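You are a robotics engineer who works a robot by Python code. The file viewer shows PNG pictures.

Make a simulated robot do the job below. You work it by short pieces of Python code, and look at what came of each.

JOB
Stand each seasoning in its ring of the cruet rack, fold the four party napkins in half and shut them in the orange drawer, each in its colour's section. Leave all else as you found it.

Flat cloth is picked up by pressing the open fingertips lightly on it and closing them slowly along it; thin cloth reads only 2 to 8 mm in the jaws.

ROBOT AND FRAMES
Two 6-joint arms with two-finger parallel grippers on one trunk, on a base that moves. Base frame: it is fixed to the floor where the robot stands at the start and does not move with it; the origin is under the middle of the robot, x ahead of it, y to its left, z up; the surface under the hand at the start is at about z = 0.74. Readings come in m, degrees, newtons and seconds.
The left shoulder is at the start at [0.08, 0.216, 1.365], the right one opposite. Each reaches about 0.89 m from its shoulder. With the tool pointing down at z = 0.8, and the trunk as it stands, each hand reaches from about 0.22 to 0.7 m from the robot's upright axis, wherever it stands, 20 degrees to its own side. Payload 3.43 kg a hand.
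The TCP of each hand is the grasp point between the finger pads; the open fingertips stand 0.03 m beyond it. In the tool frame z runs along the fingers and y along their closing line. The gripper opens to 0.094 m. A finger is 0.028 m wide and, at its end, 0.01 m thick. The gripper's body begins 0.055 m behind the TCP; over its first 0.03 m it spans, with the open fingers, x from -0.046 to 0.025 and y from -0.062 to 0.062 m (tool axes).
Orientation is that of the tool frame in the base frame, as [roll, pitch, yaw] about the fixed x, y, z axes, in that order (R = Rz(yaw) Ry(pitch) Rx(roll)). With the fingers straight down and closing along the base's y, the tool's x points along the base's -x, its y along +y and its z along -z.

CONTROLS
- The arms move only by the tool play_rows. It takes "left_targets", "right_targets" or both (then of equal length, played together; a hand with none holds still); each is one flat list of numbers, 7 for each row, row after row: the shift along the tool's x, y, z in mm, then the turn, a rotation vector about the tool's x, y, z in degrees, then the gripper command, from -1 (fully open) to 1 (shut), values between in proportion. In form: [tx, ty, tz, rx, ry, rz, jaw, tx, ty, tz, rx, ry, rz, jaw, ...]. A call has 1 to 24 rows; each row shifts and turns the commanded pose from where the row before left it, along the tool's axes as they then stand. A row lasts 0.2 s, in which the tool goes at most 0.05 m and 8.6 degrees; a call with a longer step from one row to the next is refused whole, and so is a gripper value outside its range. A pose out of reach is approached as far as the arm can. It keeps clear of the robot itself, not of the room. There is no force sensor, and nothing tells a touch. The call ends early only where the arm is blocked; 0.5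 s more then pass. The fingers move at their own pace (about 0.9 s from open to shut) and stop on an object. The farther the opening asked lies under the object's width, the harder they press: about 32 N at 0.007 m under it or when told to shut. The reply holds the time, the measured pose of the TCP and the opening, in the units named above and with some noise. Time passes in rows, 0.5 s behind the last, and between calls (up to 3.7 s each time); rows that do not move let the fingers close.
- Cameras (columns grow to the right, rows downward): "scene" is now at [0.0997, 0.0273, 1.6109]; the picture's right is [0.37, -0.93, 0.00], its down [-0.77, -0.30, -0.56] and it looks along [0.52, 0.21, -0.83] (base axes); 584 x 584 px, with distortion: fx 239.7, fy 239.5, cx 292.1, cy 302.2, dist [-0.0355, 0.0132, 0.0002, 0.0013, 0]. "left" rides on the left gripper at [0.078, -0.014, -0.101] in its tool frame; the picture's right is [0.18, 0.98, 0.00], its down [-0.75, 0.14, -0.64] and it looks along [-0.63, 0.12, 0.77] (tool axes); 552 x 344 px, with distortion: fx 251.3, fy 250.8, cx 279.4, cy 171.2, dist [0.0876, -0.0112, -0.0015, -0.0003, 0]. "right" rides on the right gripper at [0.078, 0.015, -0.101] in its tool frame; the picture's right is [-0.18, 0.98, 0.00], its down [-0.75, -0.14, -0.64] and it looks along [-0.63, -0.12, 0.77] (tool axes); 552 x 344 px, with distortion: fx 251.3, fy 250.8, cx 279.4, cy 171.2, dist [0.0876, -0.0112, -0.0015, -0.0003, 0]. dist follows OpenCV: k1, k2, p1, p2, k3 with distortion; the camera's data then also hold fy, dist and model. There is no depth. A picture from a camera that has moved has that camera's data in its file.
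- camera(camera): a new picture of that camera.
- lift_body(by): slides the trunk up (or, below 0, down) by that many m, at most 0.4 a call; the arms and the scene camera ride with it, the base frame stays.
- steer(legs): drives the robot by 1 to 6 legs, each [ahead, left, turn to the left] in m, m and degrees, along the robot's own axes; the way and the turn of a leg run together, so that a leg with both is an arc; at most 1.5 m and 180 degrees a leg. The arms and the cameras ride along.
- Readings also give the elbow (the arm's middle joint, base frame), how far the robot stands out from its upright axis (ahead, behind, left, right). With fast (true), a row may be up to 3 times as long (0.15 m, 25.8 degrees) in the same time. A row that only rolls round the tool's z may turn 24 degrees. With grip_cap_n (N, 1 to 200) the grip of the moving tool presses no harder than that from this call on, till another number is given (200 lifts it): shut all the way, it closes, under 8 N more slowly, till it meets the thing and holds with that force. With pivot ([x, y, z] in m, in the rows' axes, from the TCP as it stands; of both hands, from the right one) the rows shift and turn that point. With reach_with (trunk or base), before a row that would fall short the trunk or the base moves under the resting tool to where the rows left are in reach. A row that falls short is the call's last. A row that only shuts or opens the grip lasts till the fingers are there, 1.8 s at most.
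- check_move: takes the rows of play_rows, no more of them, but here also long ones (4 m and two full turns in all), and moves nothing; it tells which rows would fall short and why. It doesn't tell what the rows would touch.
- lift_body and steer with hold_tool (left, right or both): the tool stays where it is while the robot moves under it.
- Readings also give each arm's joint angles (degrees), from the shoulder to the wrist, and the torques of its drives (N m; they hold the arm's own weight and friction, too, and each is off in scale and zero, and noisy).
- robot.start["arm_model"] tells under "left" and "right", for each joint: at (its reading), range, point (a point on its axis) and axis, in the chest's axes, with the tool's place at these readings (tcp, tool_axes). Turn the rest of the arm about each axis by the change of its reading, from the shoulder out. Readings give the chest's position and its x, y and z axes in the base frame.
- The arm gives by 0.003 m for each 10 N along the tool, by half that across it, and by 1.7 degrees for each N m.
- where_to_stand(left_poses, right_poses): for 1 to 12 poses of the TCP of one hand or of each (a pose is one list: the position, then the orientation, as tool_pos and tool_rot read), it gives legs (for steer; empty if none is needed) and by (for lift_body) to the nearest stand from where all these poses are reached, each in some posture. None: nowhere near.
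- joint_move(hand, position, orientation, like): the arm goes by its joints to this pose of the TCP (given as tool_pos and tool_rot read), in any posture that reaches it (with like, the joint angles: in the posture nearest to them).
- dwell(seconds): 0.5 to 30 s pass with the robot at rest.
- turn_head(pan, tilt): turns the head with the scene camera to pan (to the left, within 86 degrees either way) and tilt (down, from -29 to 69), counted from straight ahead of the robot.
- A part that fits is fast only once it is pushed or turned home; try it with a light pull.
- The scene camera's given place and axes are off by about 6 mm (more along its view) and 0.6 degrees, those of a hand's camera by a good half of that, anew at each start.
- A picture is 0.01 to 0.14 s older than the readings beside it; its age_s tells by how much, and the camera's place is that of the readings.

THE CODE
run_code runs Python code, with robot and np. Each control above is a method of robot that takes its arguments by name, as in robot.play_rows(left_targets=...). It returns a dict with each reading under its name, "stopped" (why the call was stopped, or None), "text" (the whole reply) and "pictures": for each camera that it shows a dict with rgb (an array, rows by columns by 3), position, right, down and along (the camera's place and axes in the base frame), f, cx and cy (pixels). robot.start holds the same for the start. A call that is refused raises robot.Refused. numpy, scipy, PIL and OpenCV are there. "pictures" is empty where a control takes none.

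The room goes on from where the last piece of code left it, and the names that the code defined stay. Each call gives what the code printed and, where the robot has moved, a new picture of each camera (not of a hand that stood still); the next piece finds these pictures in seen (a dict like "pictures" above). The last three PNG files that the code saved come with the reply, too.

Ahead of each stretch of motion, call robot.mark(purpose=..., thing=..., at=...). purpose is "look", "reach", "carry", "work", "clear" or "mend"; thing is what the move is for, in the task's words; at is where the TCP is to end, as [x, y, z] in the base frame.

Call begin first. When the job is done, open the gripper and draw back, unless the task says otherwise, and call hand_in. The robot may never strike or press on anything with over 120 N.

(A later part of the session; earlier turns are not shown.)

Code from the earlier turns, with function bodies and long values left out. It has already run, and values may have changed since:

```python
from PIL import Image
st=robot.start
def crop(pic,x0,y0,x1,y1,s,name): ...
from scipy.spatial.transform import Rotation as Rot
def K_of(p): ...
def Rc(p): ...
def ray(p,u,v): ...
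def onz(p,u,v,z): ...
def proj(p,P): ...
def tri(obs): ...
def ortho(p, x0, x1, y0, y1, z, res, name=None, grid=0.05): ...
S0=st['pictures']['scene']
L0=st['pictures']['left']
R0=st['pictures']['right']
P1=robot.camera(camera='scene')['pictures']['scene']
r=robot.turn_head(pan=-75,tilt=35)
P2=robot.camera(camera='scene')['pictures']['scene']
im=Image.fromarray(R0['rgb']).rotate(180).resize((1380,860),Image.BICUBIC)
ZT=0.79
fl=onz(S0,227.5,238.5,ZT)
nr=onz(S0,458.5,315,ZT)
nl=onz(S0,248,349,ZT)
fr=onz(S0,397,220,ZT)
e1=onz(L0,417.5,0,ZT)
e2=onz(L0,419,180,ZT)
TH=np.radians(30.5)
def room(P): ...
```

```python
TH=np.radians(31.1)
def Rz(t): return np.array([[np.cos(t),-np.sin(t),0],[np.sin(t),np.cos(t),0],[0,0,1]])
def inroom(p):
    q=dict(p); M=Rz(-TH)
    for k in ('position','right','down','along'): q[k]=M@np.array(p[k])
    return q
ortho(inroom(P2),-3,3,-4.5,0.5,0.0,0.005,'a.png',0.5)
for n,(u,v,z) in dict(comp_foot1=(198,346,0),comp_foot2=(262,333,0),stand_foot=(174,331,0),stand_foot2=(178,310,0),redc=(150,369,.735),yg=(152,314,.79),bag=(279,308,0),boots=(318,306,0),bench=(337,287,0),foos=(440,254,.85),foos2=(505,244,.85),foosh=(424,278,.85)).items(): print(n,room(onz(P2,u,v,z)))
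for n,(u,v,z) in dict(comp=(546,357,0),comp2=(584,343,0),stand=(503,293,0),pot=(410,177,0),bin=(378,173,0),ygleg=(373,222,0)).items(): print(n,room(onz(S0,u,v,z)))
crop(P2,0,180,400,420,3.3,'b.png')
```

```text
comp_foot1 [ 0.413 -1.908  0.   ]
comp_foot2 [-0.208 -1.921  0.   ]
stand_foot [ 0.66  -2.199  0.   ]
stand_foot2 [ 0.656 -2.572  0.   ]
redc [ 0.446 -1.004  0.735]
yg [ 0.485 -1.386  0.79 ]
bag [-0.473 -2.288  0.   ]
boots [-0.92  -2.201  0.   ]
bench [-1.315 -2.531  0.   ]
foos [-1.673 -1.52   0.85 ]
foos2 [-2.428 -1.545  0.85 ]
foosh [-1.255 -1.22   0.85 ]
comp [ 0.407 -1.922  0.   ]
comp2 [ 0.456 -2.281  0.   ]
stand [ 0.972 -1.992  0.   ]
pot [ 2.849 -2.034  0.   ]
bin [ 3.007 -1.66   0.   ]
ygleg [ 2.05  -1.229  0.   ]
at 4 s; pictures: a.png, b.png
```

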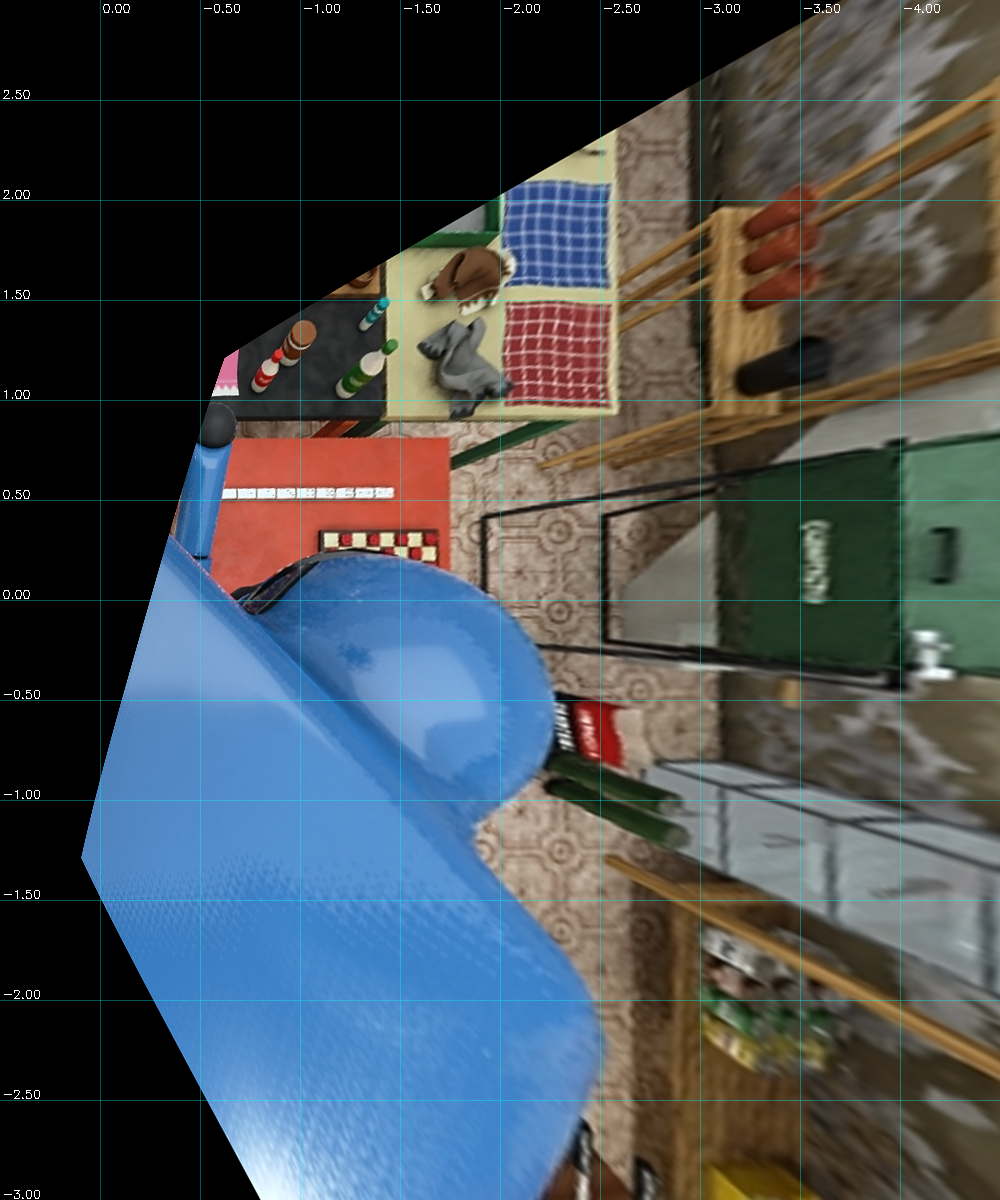

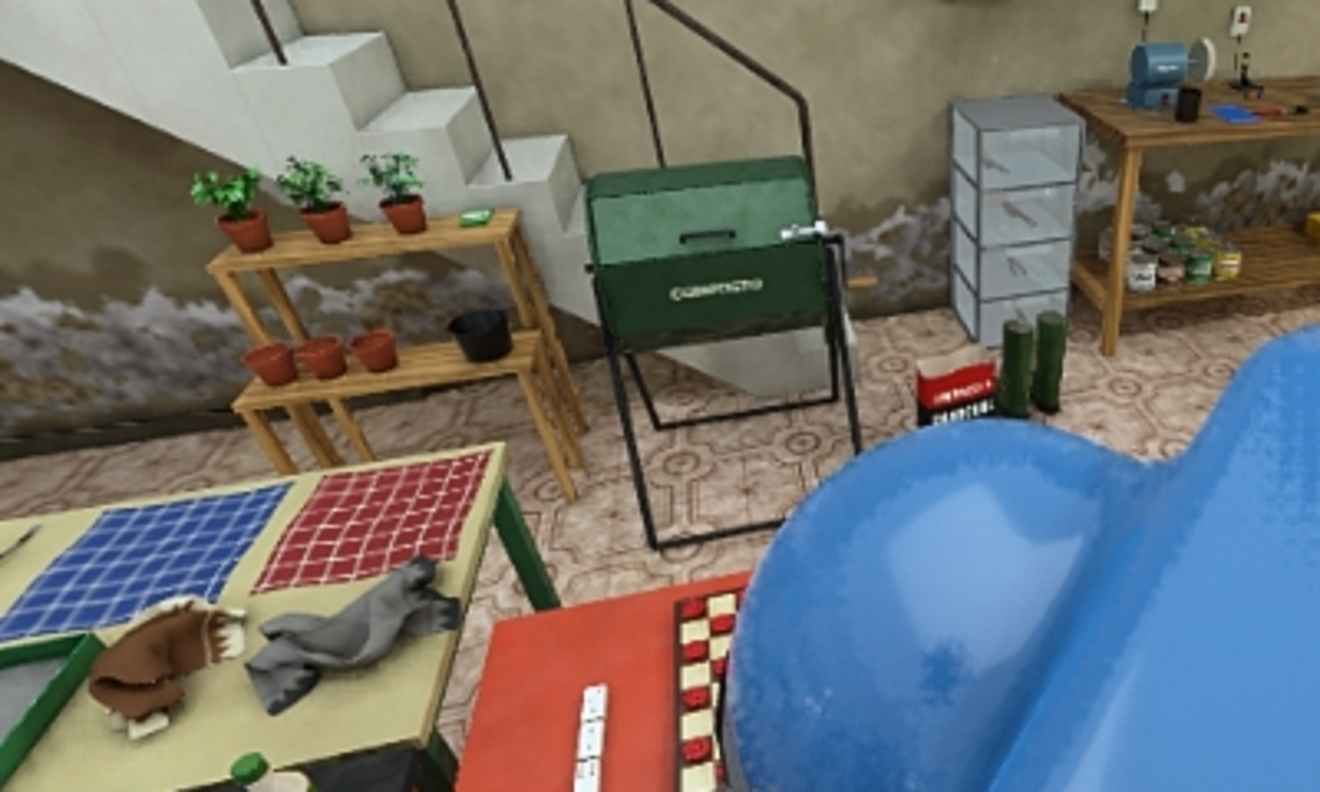

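```python
from scipy.spatial.transform import Slerp
from scipy.optimize import least_squares
AM=st['arm_model']
LAST=dict(r)
def fk(h,q,full=False):
    m=AM[h]; T=np.eye(4); pts=[]
    for i in range(7):
        a=np.array(m['axis'][i],float); p=np.array(m['point'][i],float)
        pts.append(T[:3,:3]@p+T[:3,3])
        if np.linalg.norm(a)<.5: continue
        R=Rot.from_rotvec(a/np.linalg.norm(a)*np.radians(q[i]-m['at'][i])).as_matrix()
        Ti=np.eye(4);Ti[:3,:3]=R;Ti[:3,3]=p-R@p; T=T@Ti
    P=T[:3,:3]@np.array(m['tcp'])+T[:3,3]; R=T[:3,:3]@Rot.from_matrix(np.array(m['tool_axes']).T).as_matrix()
    return (P,R,pts) if full else (P,R)
def chest(s=None):
    s=s or LAST; return np.array(s['chest position']),np.array(s['chest axes']).T
IDX=[0,1,3,4,5,6]
def ik(h,P,R,q0=None,ch=None):
    c,A=ch or chest(); Pc=A.T@(np.array(P)-c); Rcc=A.T@R
    q0=np.array(LAST[h+'_joint angles'] if q0 is None else q0,float); rg=np.array(AM[h]['range'])[IDX]
    def f(x):
        q=np.zeros(7);q[IDX]=x;p,r_=fk(h,q)
        return np.r_[(p-Pc)*1000,np.degrees(Rot.from_matrix(r_.T@Rcc).as_rotvec())*3]
    s=least_squares(f,np.clip(q0[IDX],rg[:,0]+.01,rg[:,1]-.01),bounds=(rg[:,0],rg[:,1]),max_nfev=40)
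    q=np.zeros(7);q[IDX]=s.x; return q,np.linalg.norm(s.fun)
def pose(h,s=None):
    s=s or LAST; return np.array(s[h+'_tool_pos']),Rot.from_euler('xyz',s[h+'_tool_rot'],degrees=True).as_matrix()
RD=np.diag([-1.,1,-1])
def down(yaw,tilt=0,side=0):
    # yaw: direction in which the hand camera looks (deg, base); tilt>0: fingers point forward along that direction
    return Rz(np.radians(yaw))@Rot.from_euler('x',side,degrees=True).as_matrix()@Rot.from_euler('y',-tilt,degrees=True).as_matrix()@RD
def jaw(w): return float(np.clip(1-2*w/0.0942,-1,1))
JAW={'left':-1.,'right':-1.}
def sample(h,wps,start=None,v=0.045,w=8.0):
    """wps: list of dict(p,R,j,v,n,hold). returns list of (p,R,j) poses, one per row"""
    p,R=start or pose(h); j=JAW[h]; out=[]
    for W in wps:
        p2=np.array(W.get('p',p),float); R2=W.get('R',R); j2=W.get('j',j)
        rv=Rot.from_matrix(R.T@R2).as_rotvec()
        n=W.get('n') or max(1,int(np.ceil(max(np.linalg.norm(p2-p)/W.get('v',v),np.degrees(np.linalg.norm(rv))/W.get('w',w))-1e-6)))
        for k in range(1,n+1):
            s=k/n; out.append((p+(p2-p)*s,R@Rot.from_rotvec(rv*s).as_matrix(), j+(j2-j)*s if W.get('slowj') else j2))
        for k in range(W.get('hold',0)): out.append((p2,R2,j2))
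        p,R,j=p2,R2,j2
    return out
def torows(h,ps,start=None):
    p,R=start or pose(h); rows=[]
    for p2,R2,j in ps:
        rows.append(list(R.T@(p2-p)*1000)+list(np.degrees(Rot.from_matrix(R.T@R2).as_rotvec()))+[j]); p,R=p2,R2
    return rows
def brief(s=None):
    s=s or LAST
    for h in ('left','right'): print(h,np.round(s[h+'_tool_pos'],4),s[h+'_tool_rot'],'w',s[h+'_gripper_width'],'q',s[h+'_joint angles'])
    print('t',s['t'],'base',s['robot x, y, heading'],'chest',s['chest position'],'out',s['stands out'],'stopped',s['stopped'])
def upd(r):
    global LAST
    if 'left_tool_pos' in r: LAST=dict(r)
    return r
def ikpath(h,ps,ch=None,q0=None,show=True):
    q=np.array(LAST[h+'_joint angles'] if q0 is None else q0,float); Q=[];E=[]
    for p,R,j in ps:
        q,e=ik(h,p,R,q,ch);Q.append(q);E.append(e)
    Q=np.array(Q)
    if show: print(h,'rows',len(ps),'max err %.1f at %d'%(max(E),int(np.argmax(E))),'qmin',np.round(Q.min(0)),'qmax',np.round(Q.max(0)),'end',np.round(Q[-1]))
    return Q,np.array(E)
def play(left=None,right=None,**kw):
    P={h:ps for h,ps in (('left',left),('right',right)) if ps}
    n=max(len(v) for v in P.values())
    rows={}
    for h,ps in P.items():
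        ps=list(ps)+[ps[-1]]*(n-len(ps)); rows[h]=torows(h,ps)
    nch=int(np.ceil(n/24)); sz=int(np.ceil(n/nch))
    for i in range(0,n,sz):
        r=upd(robot.play_rows(**{h+'_targets':[float(x) for row in rows[h][i:i+sz] for x in row] for h in rows},**kw))
        for h in rows: JAW[h]=rows[h][min(i+sz,n)-1][6]
        if r['stopped']: print('STOPPED',r['stopped']); print(r['text'][:600]); break
    return r
def cam(c): return robot.camera(camera=c)['pictures'][c]
for h in ('left','right'):
    print(fk(h,st[h+'_joint angles'])[0]+chest()[0],st[h+'_tool_pos'])
for p,yaw in (([0.33,0.27,0.90],120),([0.36,0.25,0.90],120),([0.3,0.3,0.88],120)):
    ikpath('left',sample('left',[dict(p=p,R=down(yaw))]))
print(robot.where_to_stand(right_poses=[[*(Rz(TH)@[0.97,-0.68,0.95]),180,0,180]])['text'])
```

```text
[0.47042652 0.30805192 0.9087976 ] [0.4707, 0.3079, 0.9103]
[ 0.38374144 -0.07350446  0.87827437] [0.3836, -0.0745, 0.8775]
left rows 15 max err 4.1 at 6 qmin [  12.  -14.    0.  107.    0. -115.   -5.] qmax [  13.    8.    0.  129.    0. -115.  108.] end [  12.  -14.    0.  129.    0. -115.  108.]
left rows 15 max err 3.6 at 7 qmin [   7.   -9.    0.  107.    0. -115.   -5.] qmax [  13.    8.    0.  125.    0. -115.  113.] end [   7.   -9.    0.  125.    0. -115.  113.]
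left rows 15 max err 1.3 at 2 qmin [  14.  -18.    0.  108.    0. -115.   -5.] qmax [  21.    8.    0.  128.    0. -111.   99.] end [  21.  -18.    0.  128.    0. -111.   99.]
legs: None
by: None
at 4 s; pictures: scene
```

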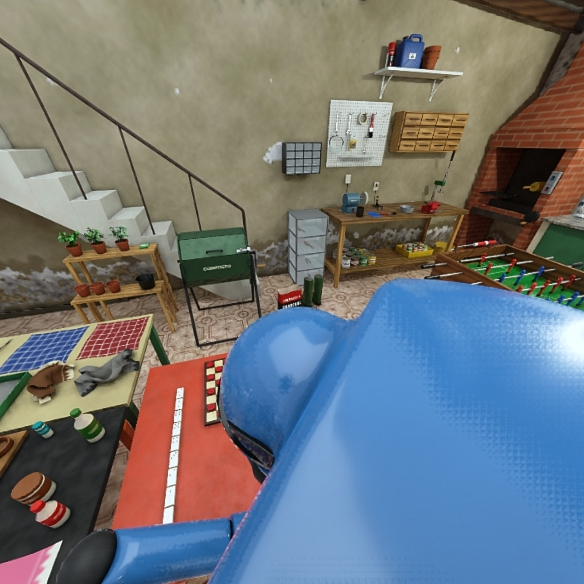

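```python
robot.mark(purpose="look",thing="passage to the cruet rack and orange drawer",at=[0.33,0.25,1.02])
upd(robot.lift_body(by=0.14)); brief()
ps=sample('left',[dict(p=[0.34,0.24,1.02],R=down(125),w=14)])
ps=sample('left',[dict(p=[0.34,0.24,1.02],R=down(125))])
ikpath('left',ps)
r=play(left=ps); brief()
upd(robot.turn_head(pan=25,tilt=55))
L1=cam('left'); S1=cam('scene')
Image.fromarray(L1['rgb']).rotate(180).resize((1380,860),Image.BICUBIC).save('a.png')
ortho(inroom(L1),-1,1.5,-0.6,1.6,0.0,0.0025,'b.png',0.1)
```

```text
left [0.4698 0.3083 1.0485] [180.0, -0.1, -179.9] w 0.0942 q [13.3, 9.7, 0.0, 105.2, 0.0, -115.0, -13.3]
right [ 0.3828 -0.0736  1.0177] [180.0, 0.0, 180.0] w 0.0942 q [-25.1, -1.9, 0.0, 113.4, 0.0, -111.5, 25.1]
t 6.8 base [-0.0016, -0.0012, -0.1] chest [-0.0004, 0.0005, 1.5052] out [0.518, 0.332, 0.37, 0.309] stopped None
left rows 16 max err 0.0 at 13 qmin [   5.  -13.    0.  107.   -0. -115.   -5.] qmax [  13.    8.    0.  125.    0. -111.  120.] end [   5.  -13.    0.  125.    0. -111.  120.]
left [0.3396 0.239  1.02  ] [-179.8, -0.2, -55.1] w 0.0942 q [5.2, -13.6, 0.0, 125.1, 0.0, -111.3, 119.8]
right [ 0.3819 -0.0739  1.0182] [180.0, 0.0, 180.0] w 0.0942 q [-25.1, -1.9, 0.0, 113.4, 0.0, -111.6, 25.1]
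t 10.5 base [-0.0016, -0.0012, -0.1] chest [-0.0007, 0.0004, 1.5053] out [0.433, 0.332, 0.305, 0.309] stopped None
at 13 s; pictures: scene, right, left, a.png, b.png
```

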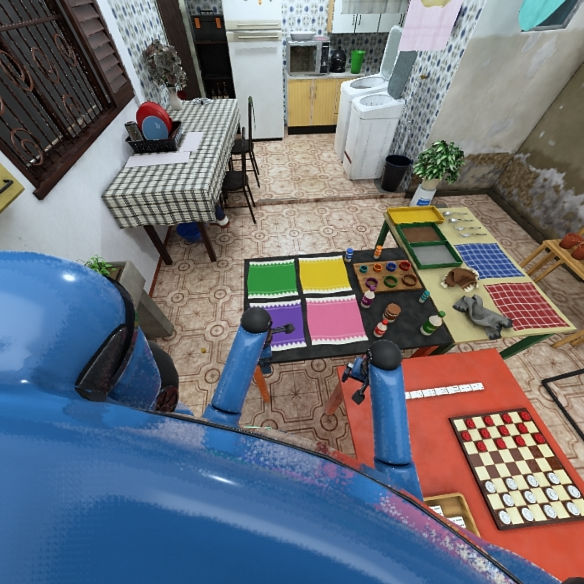

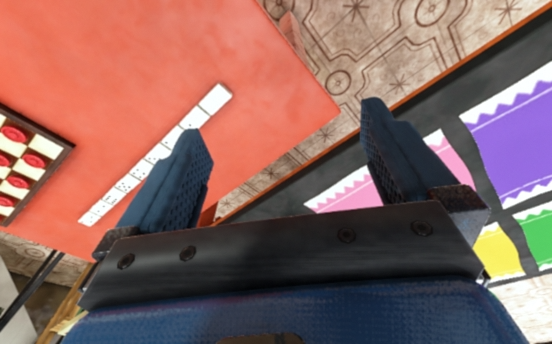

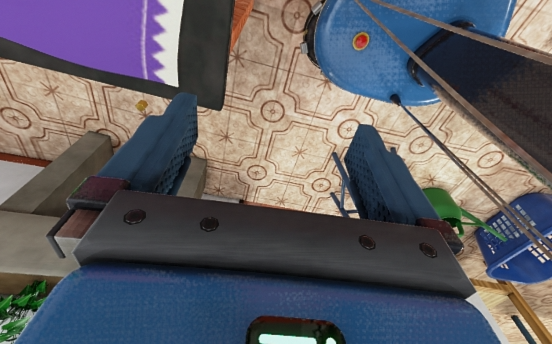

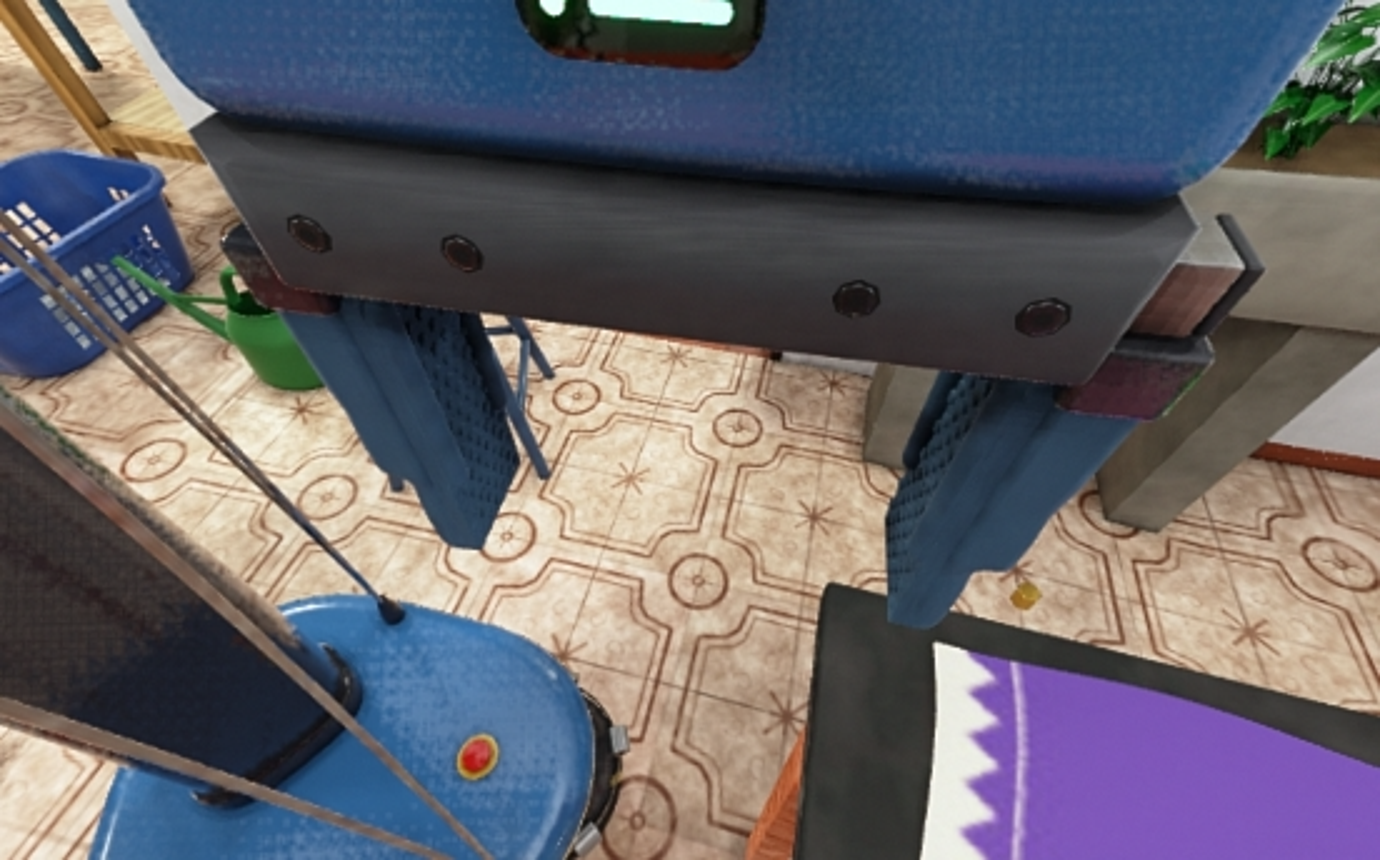

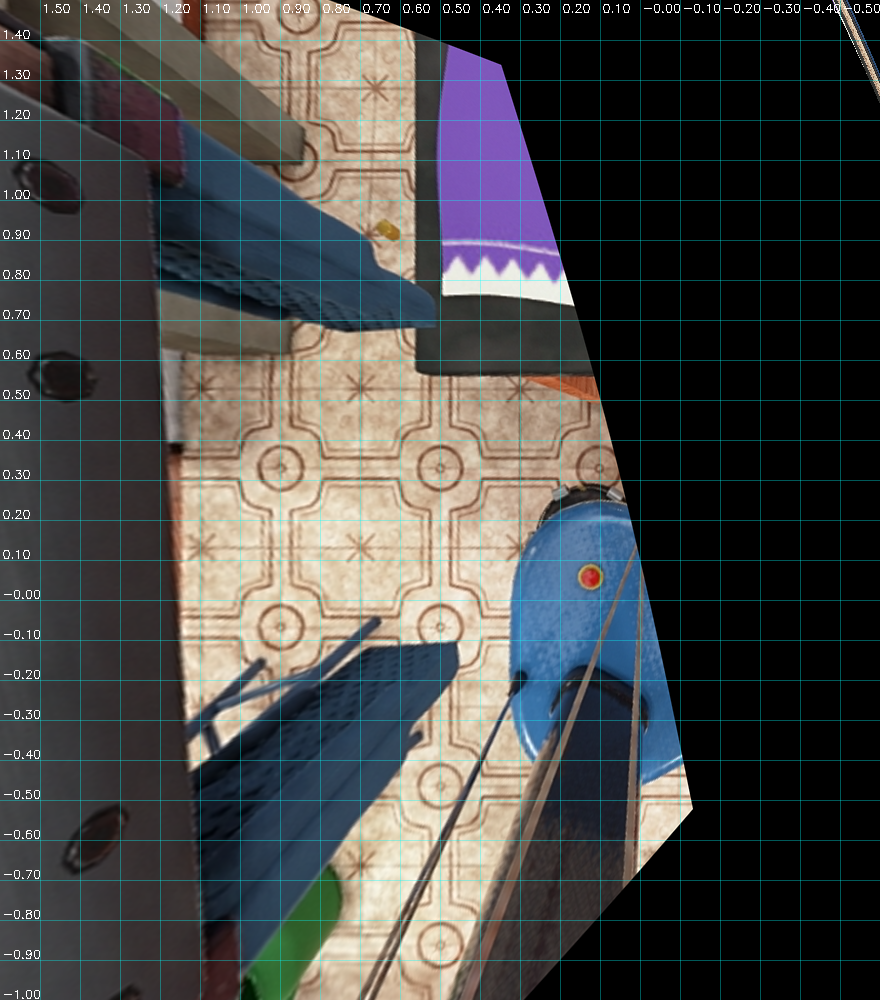

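```python
ortho(L1,-0.5,0.5,-0.3,0.6,0.22,0.001,'a.png',0.05)
def rr(u,v): return (551-u/2.5+0.3,343-v/2.5+0.3)   # from the rotated 2.5x view
for z in (0.06,0.1,0.15): print('wheel',z,onz(L1,*rr(620,740),z),onz(L1,*rr(590,690),z))
print('tub lower front corner far', tri([(S0,119.5,272),(S1,144.5,283)]))
crop(S1,60,200,260,400,5,'b.png')
crop(L1,0,40,280,344,4,'c.png')
```

```text
wheel 0.06 [0.143729  0.3038105 0.06     ] [0.05456688 0.31685148 0.06      ]
wheel 0.1 [0.15319128 0.29924599 0.1       ] [0.06738681 0.31179588 0.1       ]
wheel 0.15 [0.16501914 0.29354036 0.15      ] [0.08341172 0.30547638 0.15      ]
tub lower front corner far (array([0.58207976, 1.30499278, 0.57233872]), [array([-0.8,  0.4]), array([ 0.7, -0.3])])
at 13 s; pictures: a.png, b.png, c.png
```

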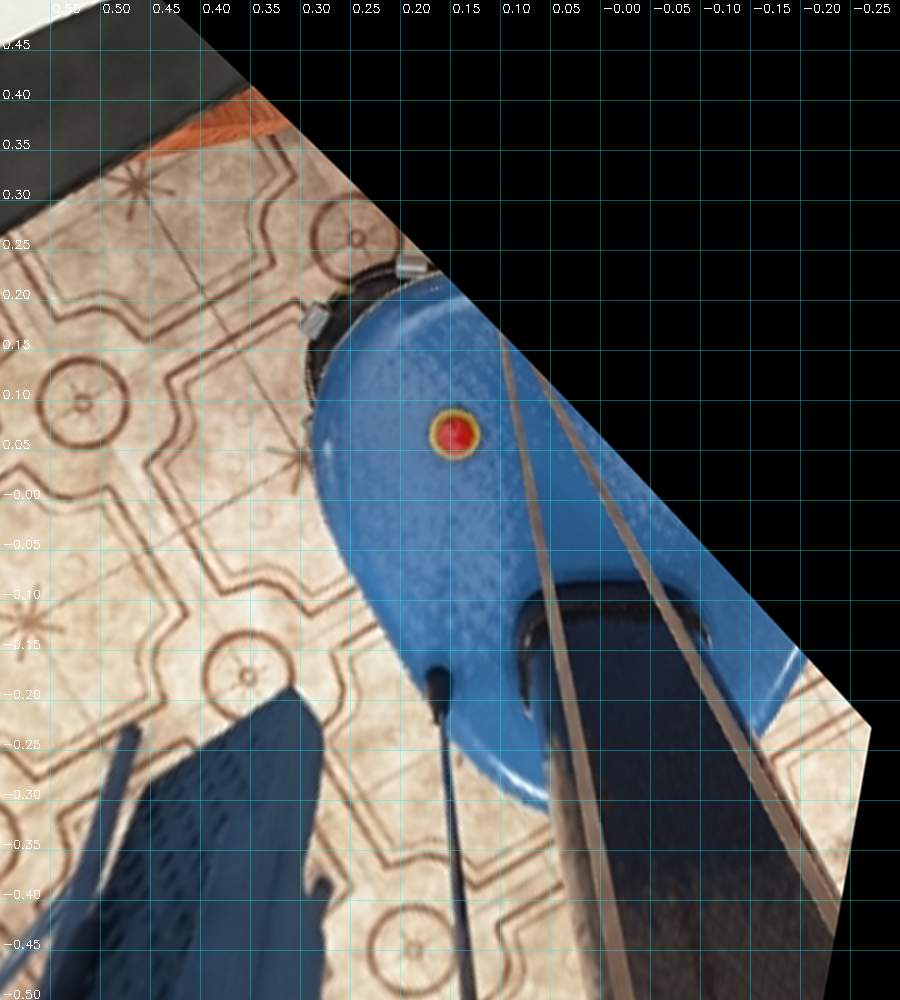

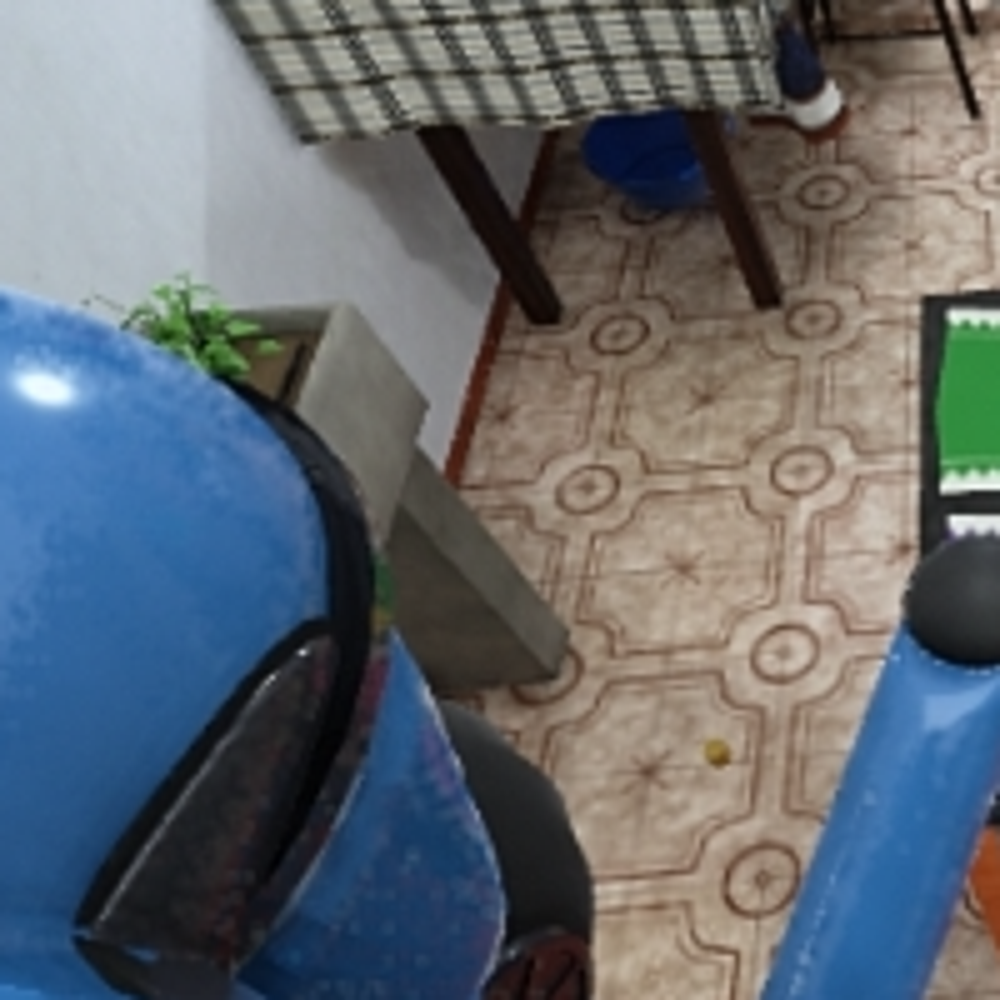

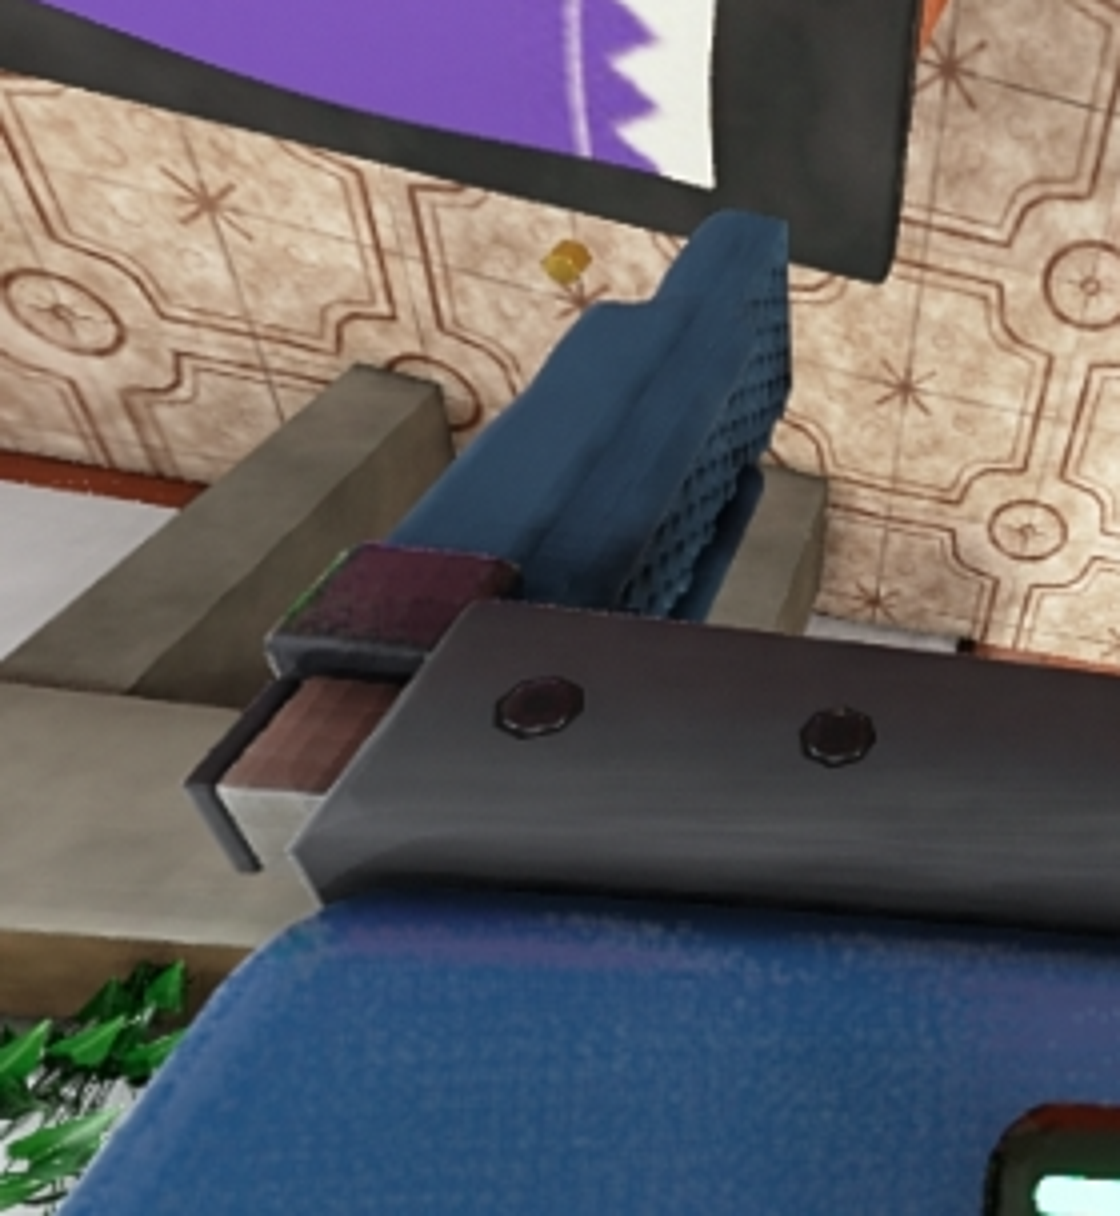

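```python
def room(P): return np.round(Rz(-TH)@np.array(P,float),4)
def W(d,l,z=0): return Rz(TH)@np.array([d,l,z],float)
def rrL(u,v): return (551-u/2.5+0.3,343-v/2.5+0.3)
print('stool feet',[room(onz(L1,*rrL(*uv),0)) for uv in ((543,478),(397,490),(551,378))])
print('tub feet',[room(onz(L1,u/4,40+v/4,0)) for u,v in ((357,365),(440,383),(826,478))],room(onz(S1,60+570/5,200+632/5,0)),room(onz(S1,60+557/5,200+677/5,0)))
print('tub box',[room(onz(L1,u/4,40+v/4,0.57)) for u,v in ((0,680),(240,710))],[room(onz(L1,u/4,40+v/4,0.8)) for u,v in ((0,930),(260,947))], room([0.582,1.305,0.57]))
print('table corner',room(onz(L1,888/4,40+283/4,0.79)),'thing',room(onz(L1,570/4,40+255/4,0.0)),room(onz(S1,60+717/5,200+755/5,0)))
print('near leg',room(onz(S1,269,403,0)),room(onz(S0,262,396,0)))
def basepose(s=None):
    s=s or LAST; x,y,h=s['robot x, y, heading']; p=room([x,y,0]); return np.array([p[0],p[1],h-np.degrees(TH)])
def twist(a,b):
    t=np.radians(b[2]-a[2]); D=Rz(-np.radians(a[2]))[:2,:2]@(np.array(b[:2])-a[:2])
    if abs(t)<1e-6: return [float(D[0]),float(D[1]),0.]
    V=np.array([[np.sin(t),-(1-np.cos(t))],[1-np.cos(t),np.sin(t)]])/t; v=np.linalg.solve(V,D)
    return [float(v[0]),float(v[1]),float(b[2]-a[2])]
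def roll(a,leg,n=30):
    out=[]
    for s in np.linspace(0,1,n):
        t=np.radians(leg[2])*s; v=np.array(leg[:2])*s
        D=v if abs(t)<1e-9 else np.array([[np.sin(t),-(1-np.cos(t))],[1-np.cos(t),np.sin(t)]])/t@v
        out.append([*(np.array(a[:2])+Rz(np.radians(a[2]))[:2,:2]@D),a[2]+leg[2]*s])
    return np.array(out)
TRI=np.array([[0.08,0.139],[-0.16,0],[0.08,-0.139]])
def clear(b,o):
    q=Rz(-np.radians(b[2]))[:2,:2]@(np.array(o)-b[:2]); d=9
    for i in range(3):
        A,B=TRI[i],TRI[(i+1)%3]; s=np.clip((q-A)@(B-A)/((B-A)@(B-A)),0,1); d=min(d,np.linalg.norm(q-A-s*(B-A)))
    return d-0.172
OBS=dict(stool1=(-0.05,0.63),stool2=(-0.33,0.54),legN=(0.49,0.125),legN2=(0.54,0.125),legF=(1.02,0.125),legF2=(1.08,0.125),legF3=(1.08,0.07),tub1=(0.6,0.84),tub2=(0.8,0.84),tub3=(1.1,0.84),tub4=(1.2,0.84),red=(0.38,-0.28),cheq=(1.82,0.41),yg=(1.46,-0.78),chair=(2.2,0.2))
def route(wps,a=None):
    a=basepose() if a is None else np.array(a,float); legs=[];T=[]
    for b in wps:
        l=twist(a,np.array(b,float));legs.append(l);T.append(roll(a,l));a=np.array(b,float)
    T=np.vstack(T); print({k:round(min(clear(b,o) for b in T),3) for k,o in OBS.items()}); return legs
print(basepose())
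print(route([(0.12,0.29,-12),(0.42,0.48,0),(0.58,0.48,0)]))
print(route([(0.2,0.38,-5),(0.56,0.48,0)]))
print(route([(0.19,0.36,0),(0.36,0.48,0),(0.56,0.48,0)]))
```

```text
stool feet [array([-0.0515,  0.6517,  0.    ]), array([-0.3359,  0.5482,  0.    ]), array([-0.149,  0.941,  0.   ])]
tub feet [array([1.176 , 0.8437, 0.    ]), array([1.0868, 0.8457, 0.    ]), array([0.6159, 0.8762, 0.    ])] [1.1746 0.8603 0.    ] [1.0906 0.8672 0.    ]
tub box [array([1.096 , 0.7567, 0.57  ]), array([0.946 , 0.7581, 0.57  ])] [array([0.8966, 0.6543, 0.8   ]), array([0.774 , 0.6521, 0.8   ])] [1.1724 0.8168 0.57  ]
table corner [0.4713 0.1321 0.79  ] thing [0.9187 0.6213 0.    ] [0.9251 0.5893 0.    ]
near leg [0.4865 0.0966 0.    ] [0.4897 0.1028 0.    ]
[-2.00e-03 -2.00e-04 -3.12e+01]
{'stool1': np.float64(0.114), 'stool2': np.float64(0.193), 'legN': np.float64(-0.002), 'legN2': np.float64(0.026), 'legF': np.float64(0.248), 'legF2': np.float64(0.3), 'legF3': np.float64(0.328), 'tub1': np.float64(0.049), 'tub2': np.float64(0.09), 'tub3': np.float64(0.32), 'tub4': np.float64(0.411), 'red': np.float64(0.209), 'cheq': np.float64(0.988), 'yg': np.float64(1.205), 'chair': np.float64(1.374)}
[[0.006633982445205356, 0.31620977763063635, 19.2], [0.27900582125687995, 0.2207208905313211, 12.0], [0.15999999999999998, 0.0, 0.0]]
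{'stool1': np.float64(0.08), 'stool2': np.float64(0.226), 'legN': np.float64(-0.01), 'legN2': np.float64(0.004), 'legF': np.float64(0.265), 'legF2': np.float64(0.318), 'legF3': np.float64(0.345), 'tub1': np.float64(0.053), 'tub2': np.float64(0.101), 'tub3': np.float64(0.338), 'tub4': np.float64(0.43), 'red': np.float64(0.191), 'cheq': np.float64(1.008), 'yg': np.float64(1.217), 'chair': np.float64(1.394)}
[[0.07453267489015743, 0.4278607535613956, 26.2], [0.35540818480248654, 0.1156444932491913, 5.0]]
{'stool1': np.float64(0.095), 'stool2': np.float64(0.23), 'legN': np.float64(0.033), 'legN2': np.float64(0.044), 'legF': np.float64(0.265), 'legF2': np.float64(0.318), 'legF3': np.float64(0.345), 'tub1': np.float64(0.049), 'tub2': np.float64(0.101), 'tub3': np.float64(0.338), 'tub4': np.float64(0.43), 'red': np.float64(0.183), 'cheq': np.float64(1.008), 'yg': np.float64(1.217), 'chair': np.float64(1.394)}
[[0.08915981215600924, 0.4035310548332674, 31.2], [0.16999999999999998, 0.12, 0.0], [0.20000000000000007, 0.0, 0.0]]
at 13 s; pictures: none, as the robot has not moved
```

```python
OBS.update(legN=(0.485,0.115),legN2=(0.535,0.115),legF=(1.02,0.115),legF2=(1.07,0.115))
legs=route([(0.09,0.26,0),(0.22,0.41,0),(0.38,0.48,0),(0.56,0.48,0)])
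robot.mark(purpose="reach",thing="seasonings (drive round the table)",at=list(W(0.45,0.72,1.02)))
r=upd(robot.steer(legs=legs[:1])); brief(); print(basepose())
upd(robot.turn_head(pan=0,tilt=60))
S2=cam('scene');L2=cam('left')
ortho(inroom(S2),0,2.2,-0.8,1.4,0.0,0.0022,'a.png',0.1)
ortho(inroom(L2),-0.6,1.2,-0.2,1.4,0.0,0.002,'b.png',0.1)
```

```text
{'stool1': np.float64(0.074), 'stool2': np.float64(0.208), 'legN': np.float64(0.045), 'legN2': np.float64(0.054), 'legF': np.float64(0.27), 'legF2': np.float64(0.314), 'legF3': np.float64(0.345), 'tub1': np.float64(0.049), 'tub2': np.float64(0.101), 'tub3': np.float64(0.338), 'tub4': np.float64(0.43), 'red': np.float64(0.198), 'cheq': np.float64(1.008), 'yg': np.float64(1.217), 'chair': np.float64(1.394)}
left [0.1159 0.6455 1.0213] [-179.7, 0.0, -24.3] w 0.0942 q [5.2, -13.6, 0.0, 125.1, 0.1, -111.3, 119.6]
right [0.3135 0.3988 1.0174] [179.9, 0.0, -149.1] w 0.0942 q [-25.1, -1.9, 0.0, 113.4, 0.0, -111.6, 25.1]
t 15.0 base [-0.0533, 0.2672, 30.9] chest [-0.0528, 0.2658, 1.5044] out [0.434, 0.392, 0.347, 0.368] stopped None
[ 0.0924  0.2563 -0.2   ]
at 16 s; pictures: scene, right, left, a.png, b.png
```

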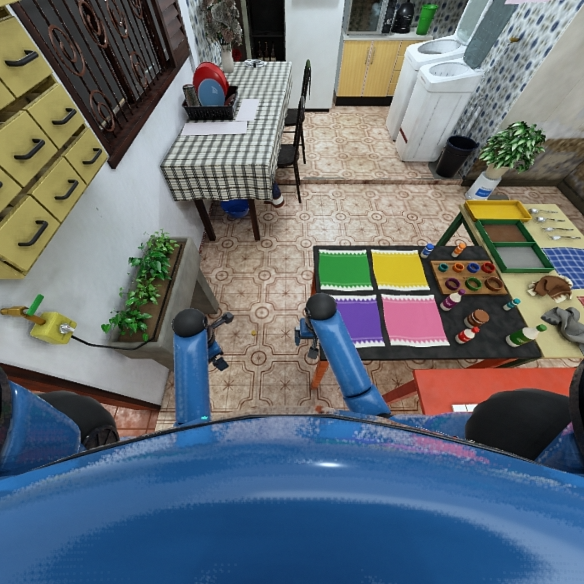

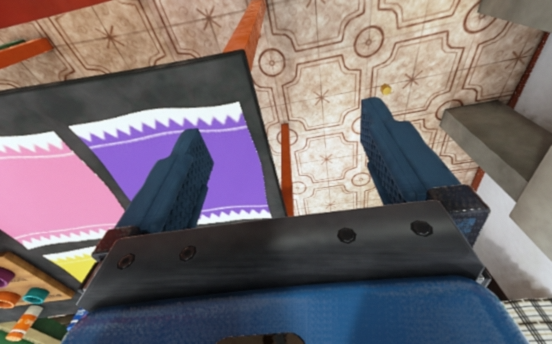

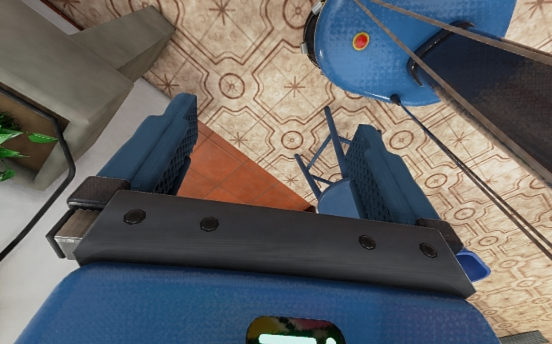

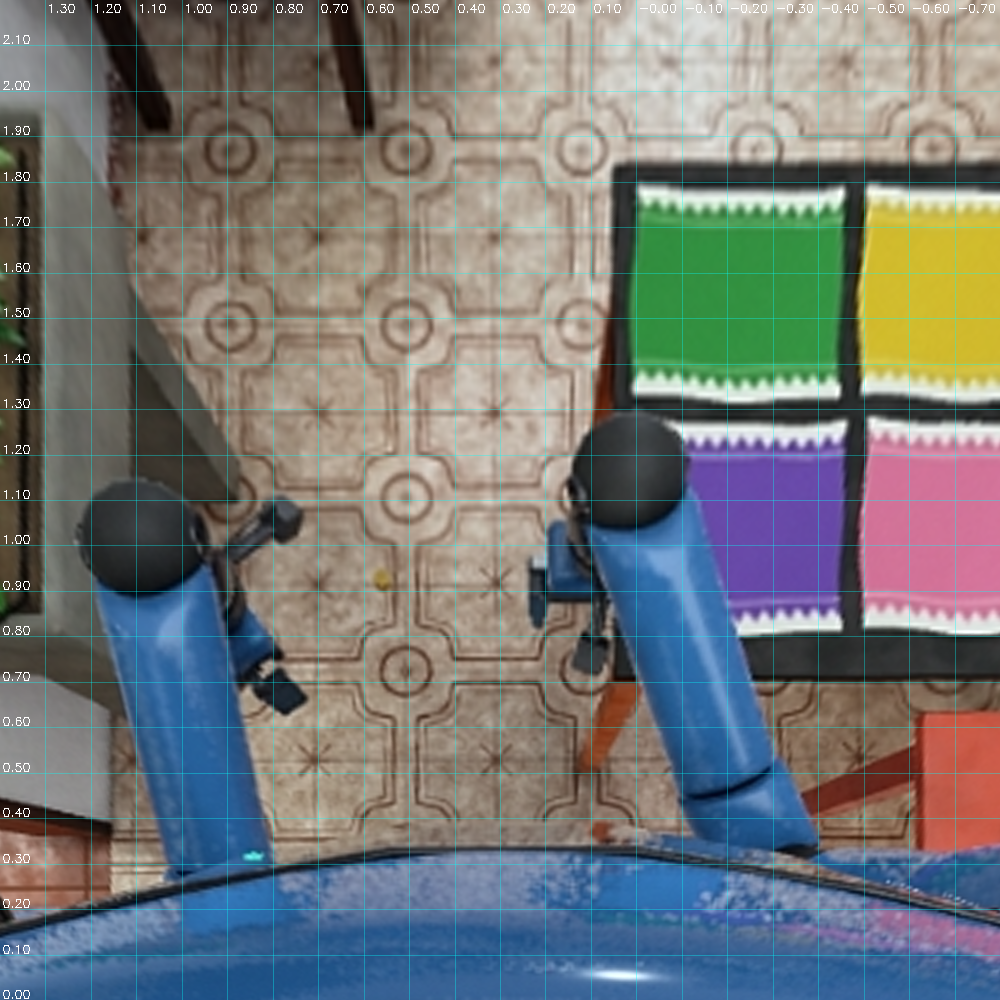

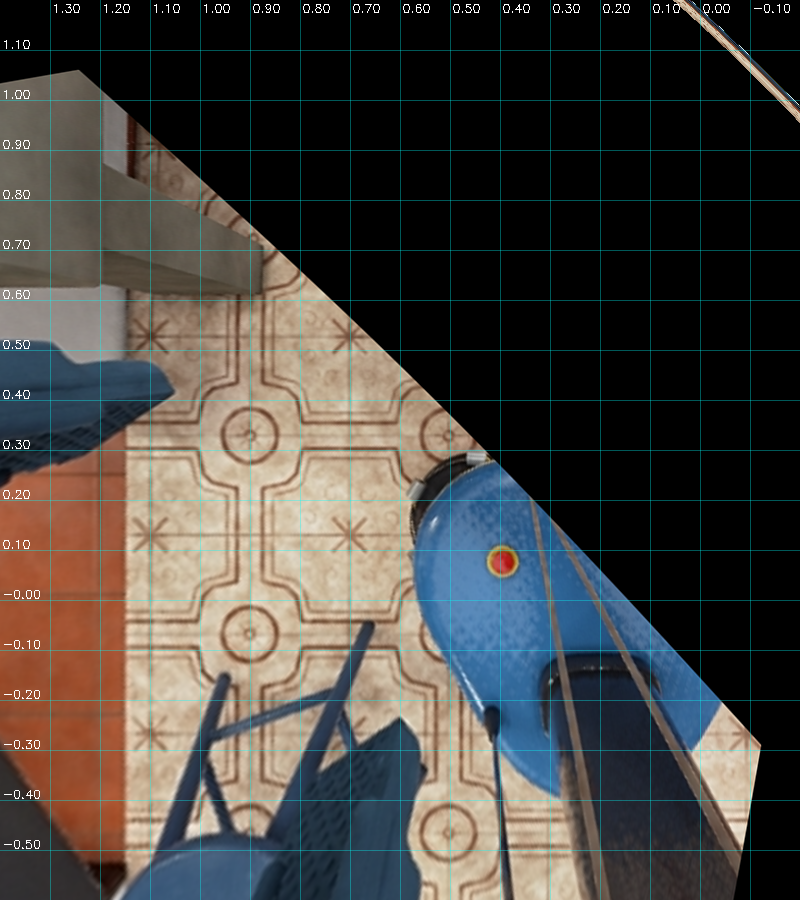

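```python
legs=route([(0.22,0.41,0),(0.38,0.485,0),(0.58,0.485,0)])
robot.mark(purpose="reach",thing="seasonings (drive round the table)",at=list(W(0.92,0.72,1.02)))
r=upd(robot.steer(legs=legs)); brief(); print(basepose())
S3=cam('scene');L3=cam('left');R3=cam('right')
ortho(inroom(S3),0.6,2.6,-0.8,1.4,0.0,0.0022,'a.png',0.1)
crop(S3,200,300,400,450,6,'b.png')
Image.fromarray(R3['rgb']).rotate(180).resize((1380,860),Image.BICUBIC).save('c.png')
```

```text
{'stool1': np.float64(0.074), 'stool2': np.float64(0.211), 'legN': np.float64(0.048), 'legN2': np.float64(0.059), 'legF': np.float64(0.256), 'legF2': np.float64(0.299), 'legF3': np.float64(0.331), 'tub1': np.float64(0.044), 'tub2': np.float64(0.085), 'tub3': np.float64(0.318), 'tub4': np.float64(0.41), 'red': np.float64(0.277), 'cheq': np.float64(0.988), 'yg': np.float64(1.209), 'chair': np.float64(1.375)}
left [0.3643 1.0653 1.0239] [-179.9, 0.0, -24.0] w 0.0942 q [5.4, -16.4, 0.0, 129.8, 0.2, -112.1, 119.4]
right [0.5607 0.8165 1.0189] [-180.0, 0.0, -148.9] w 0.0942 q [-26.5, -4.6, 0.0, 118.6, -0.5, -113.1, 26.3]
t 25.0 base [0.1912, 0.6859, 31.1] chest [0.2178, 0.6979, 1.5007] out [0.436, 0.379, 0.382, 0.379] stopped stopped in leg 3: the robot was blocked (the scanner: something stands in the base's way); the commanded pose is now the measured one
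[5.18000000e-01 4.88600000e-01 3.55271368e-15]
at 25 s; pictures: scene, right, left, a.png, b.png, c.png
```

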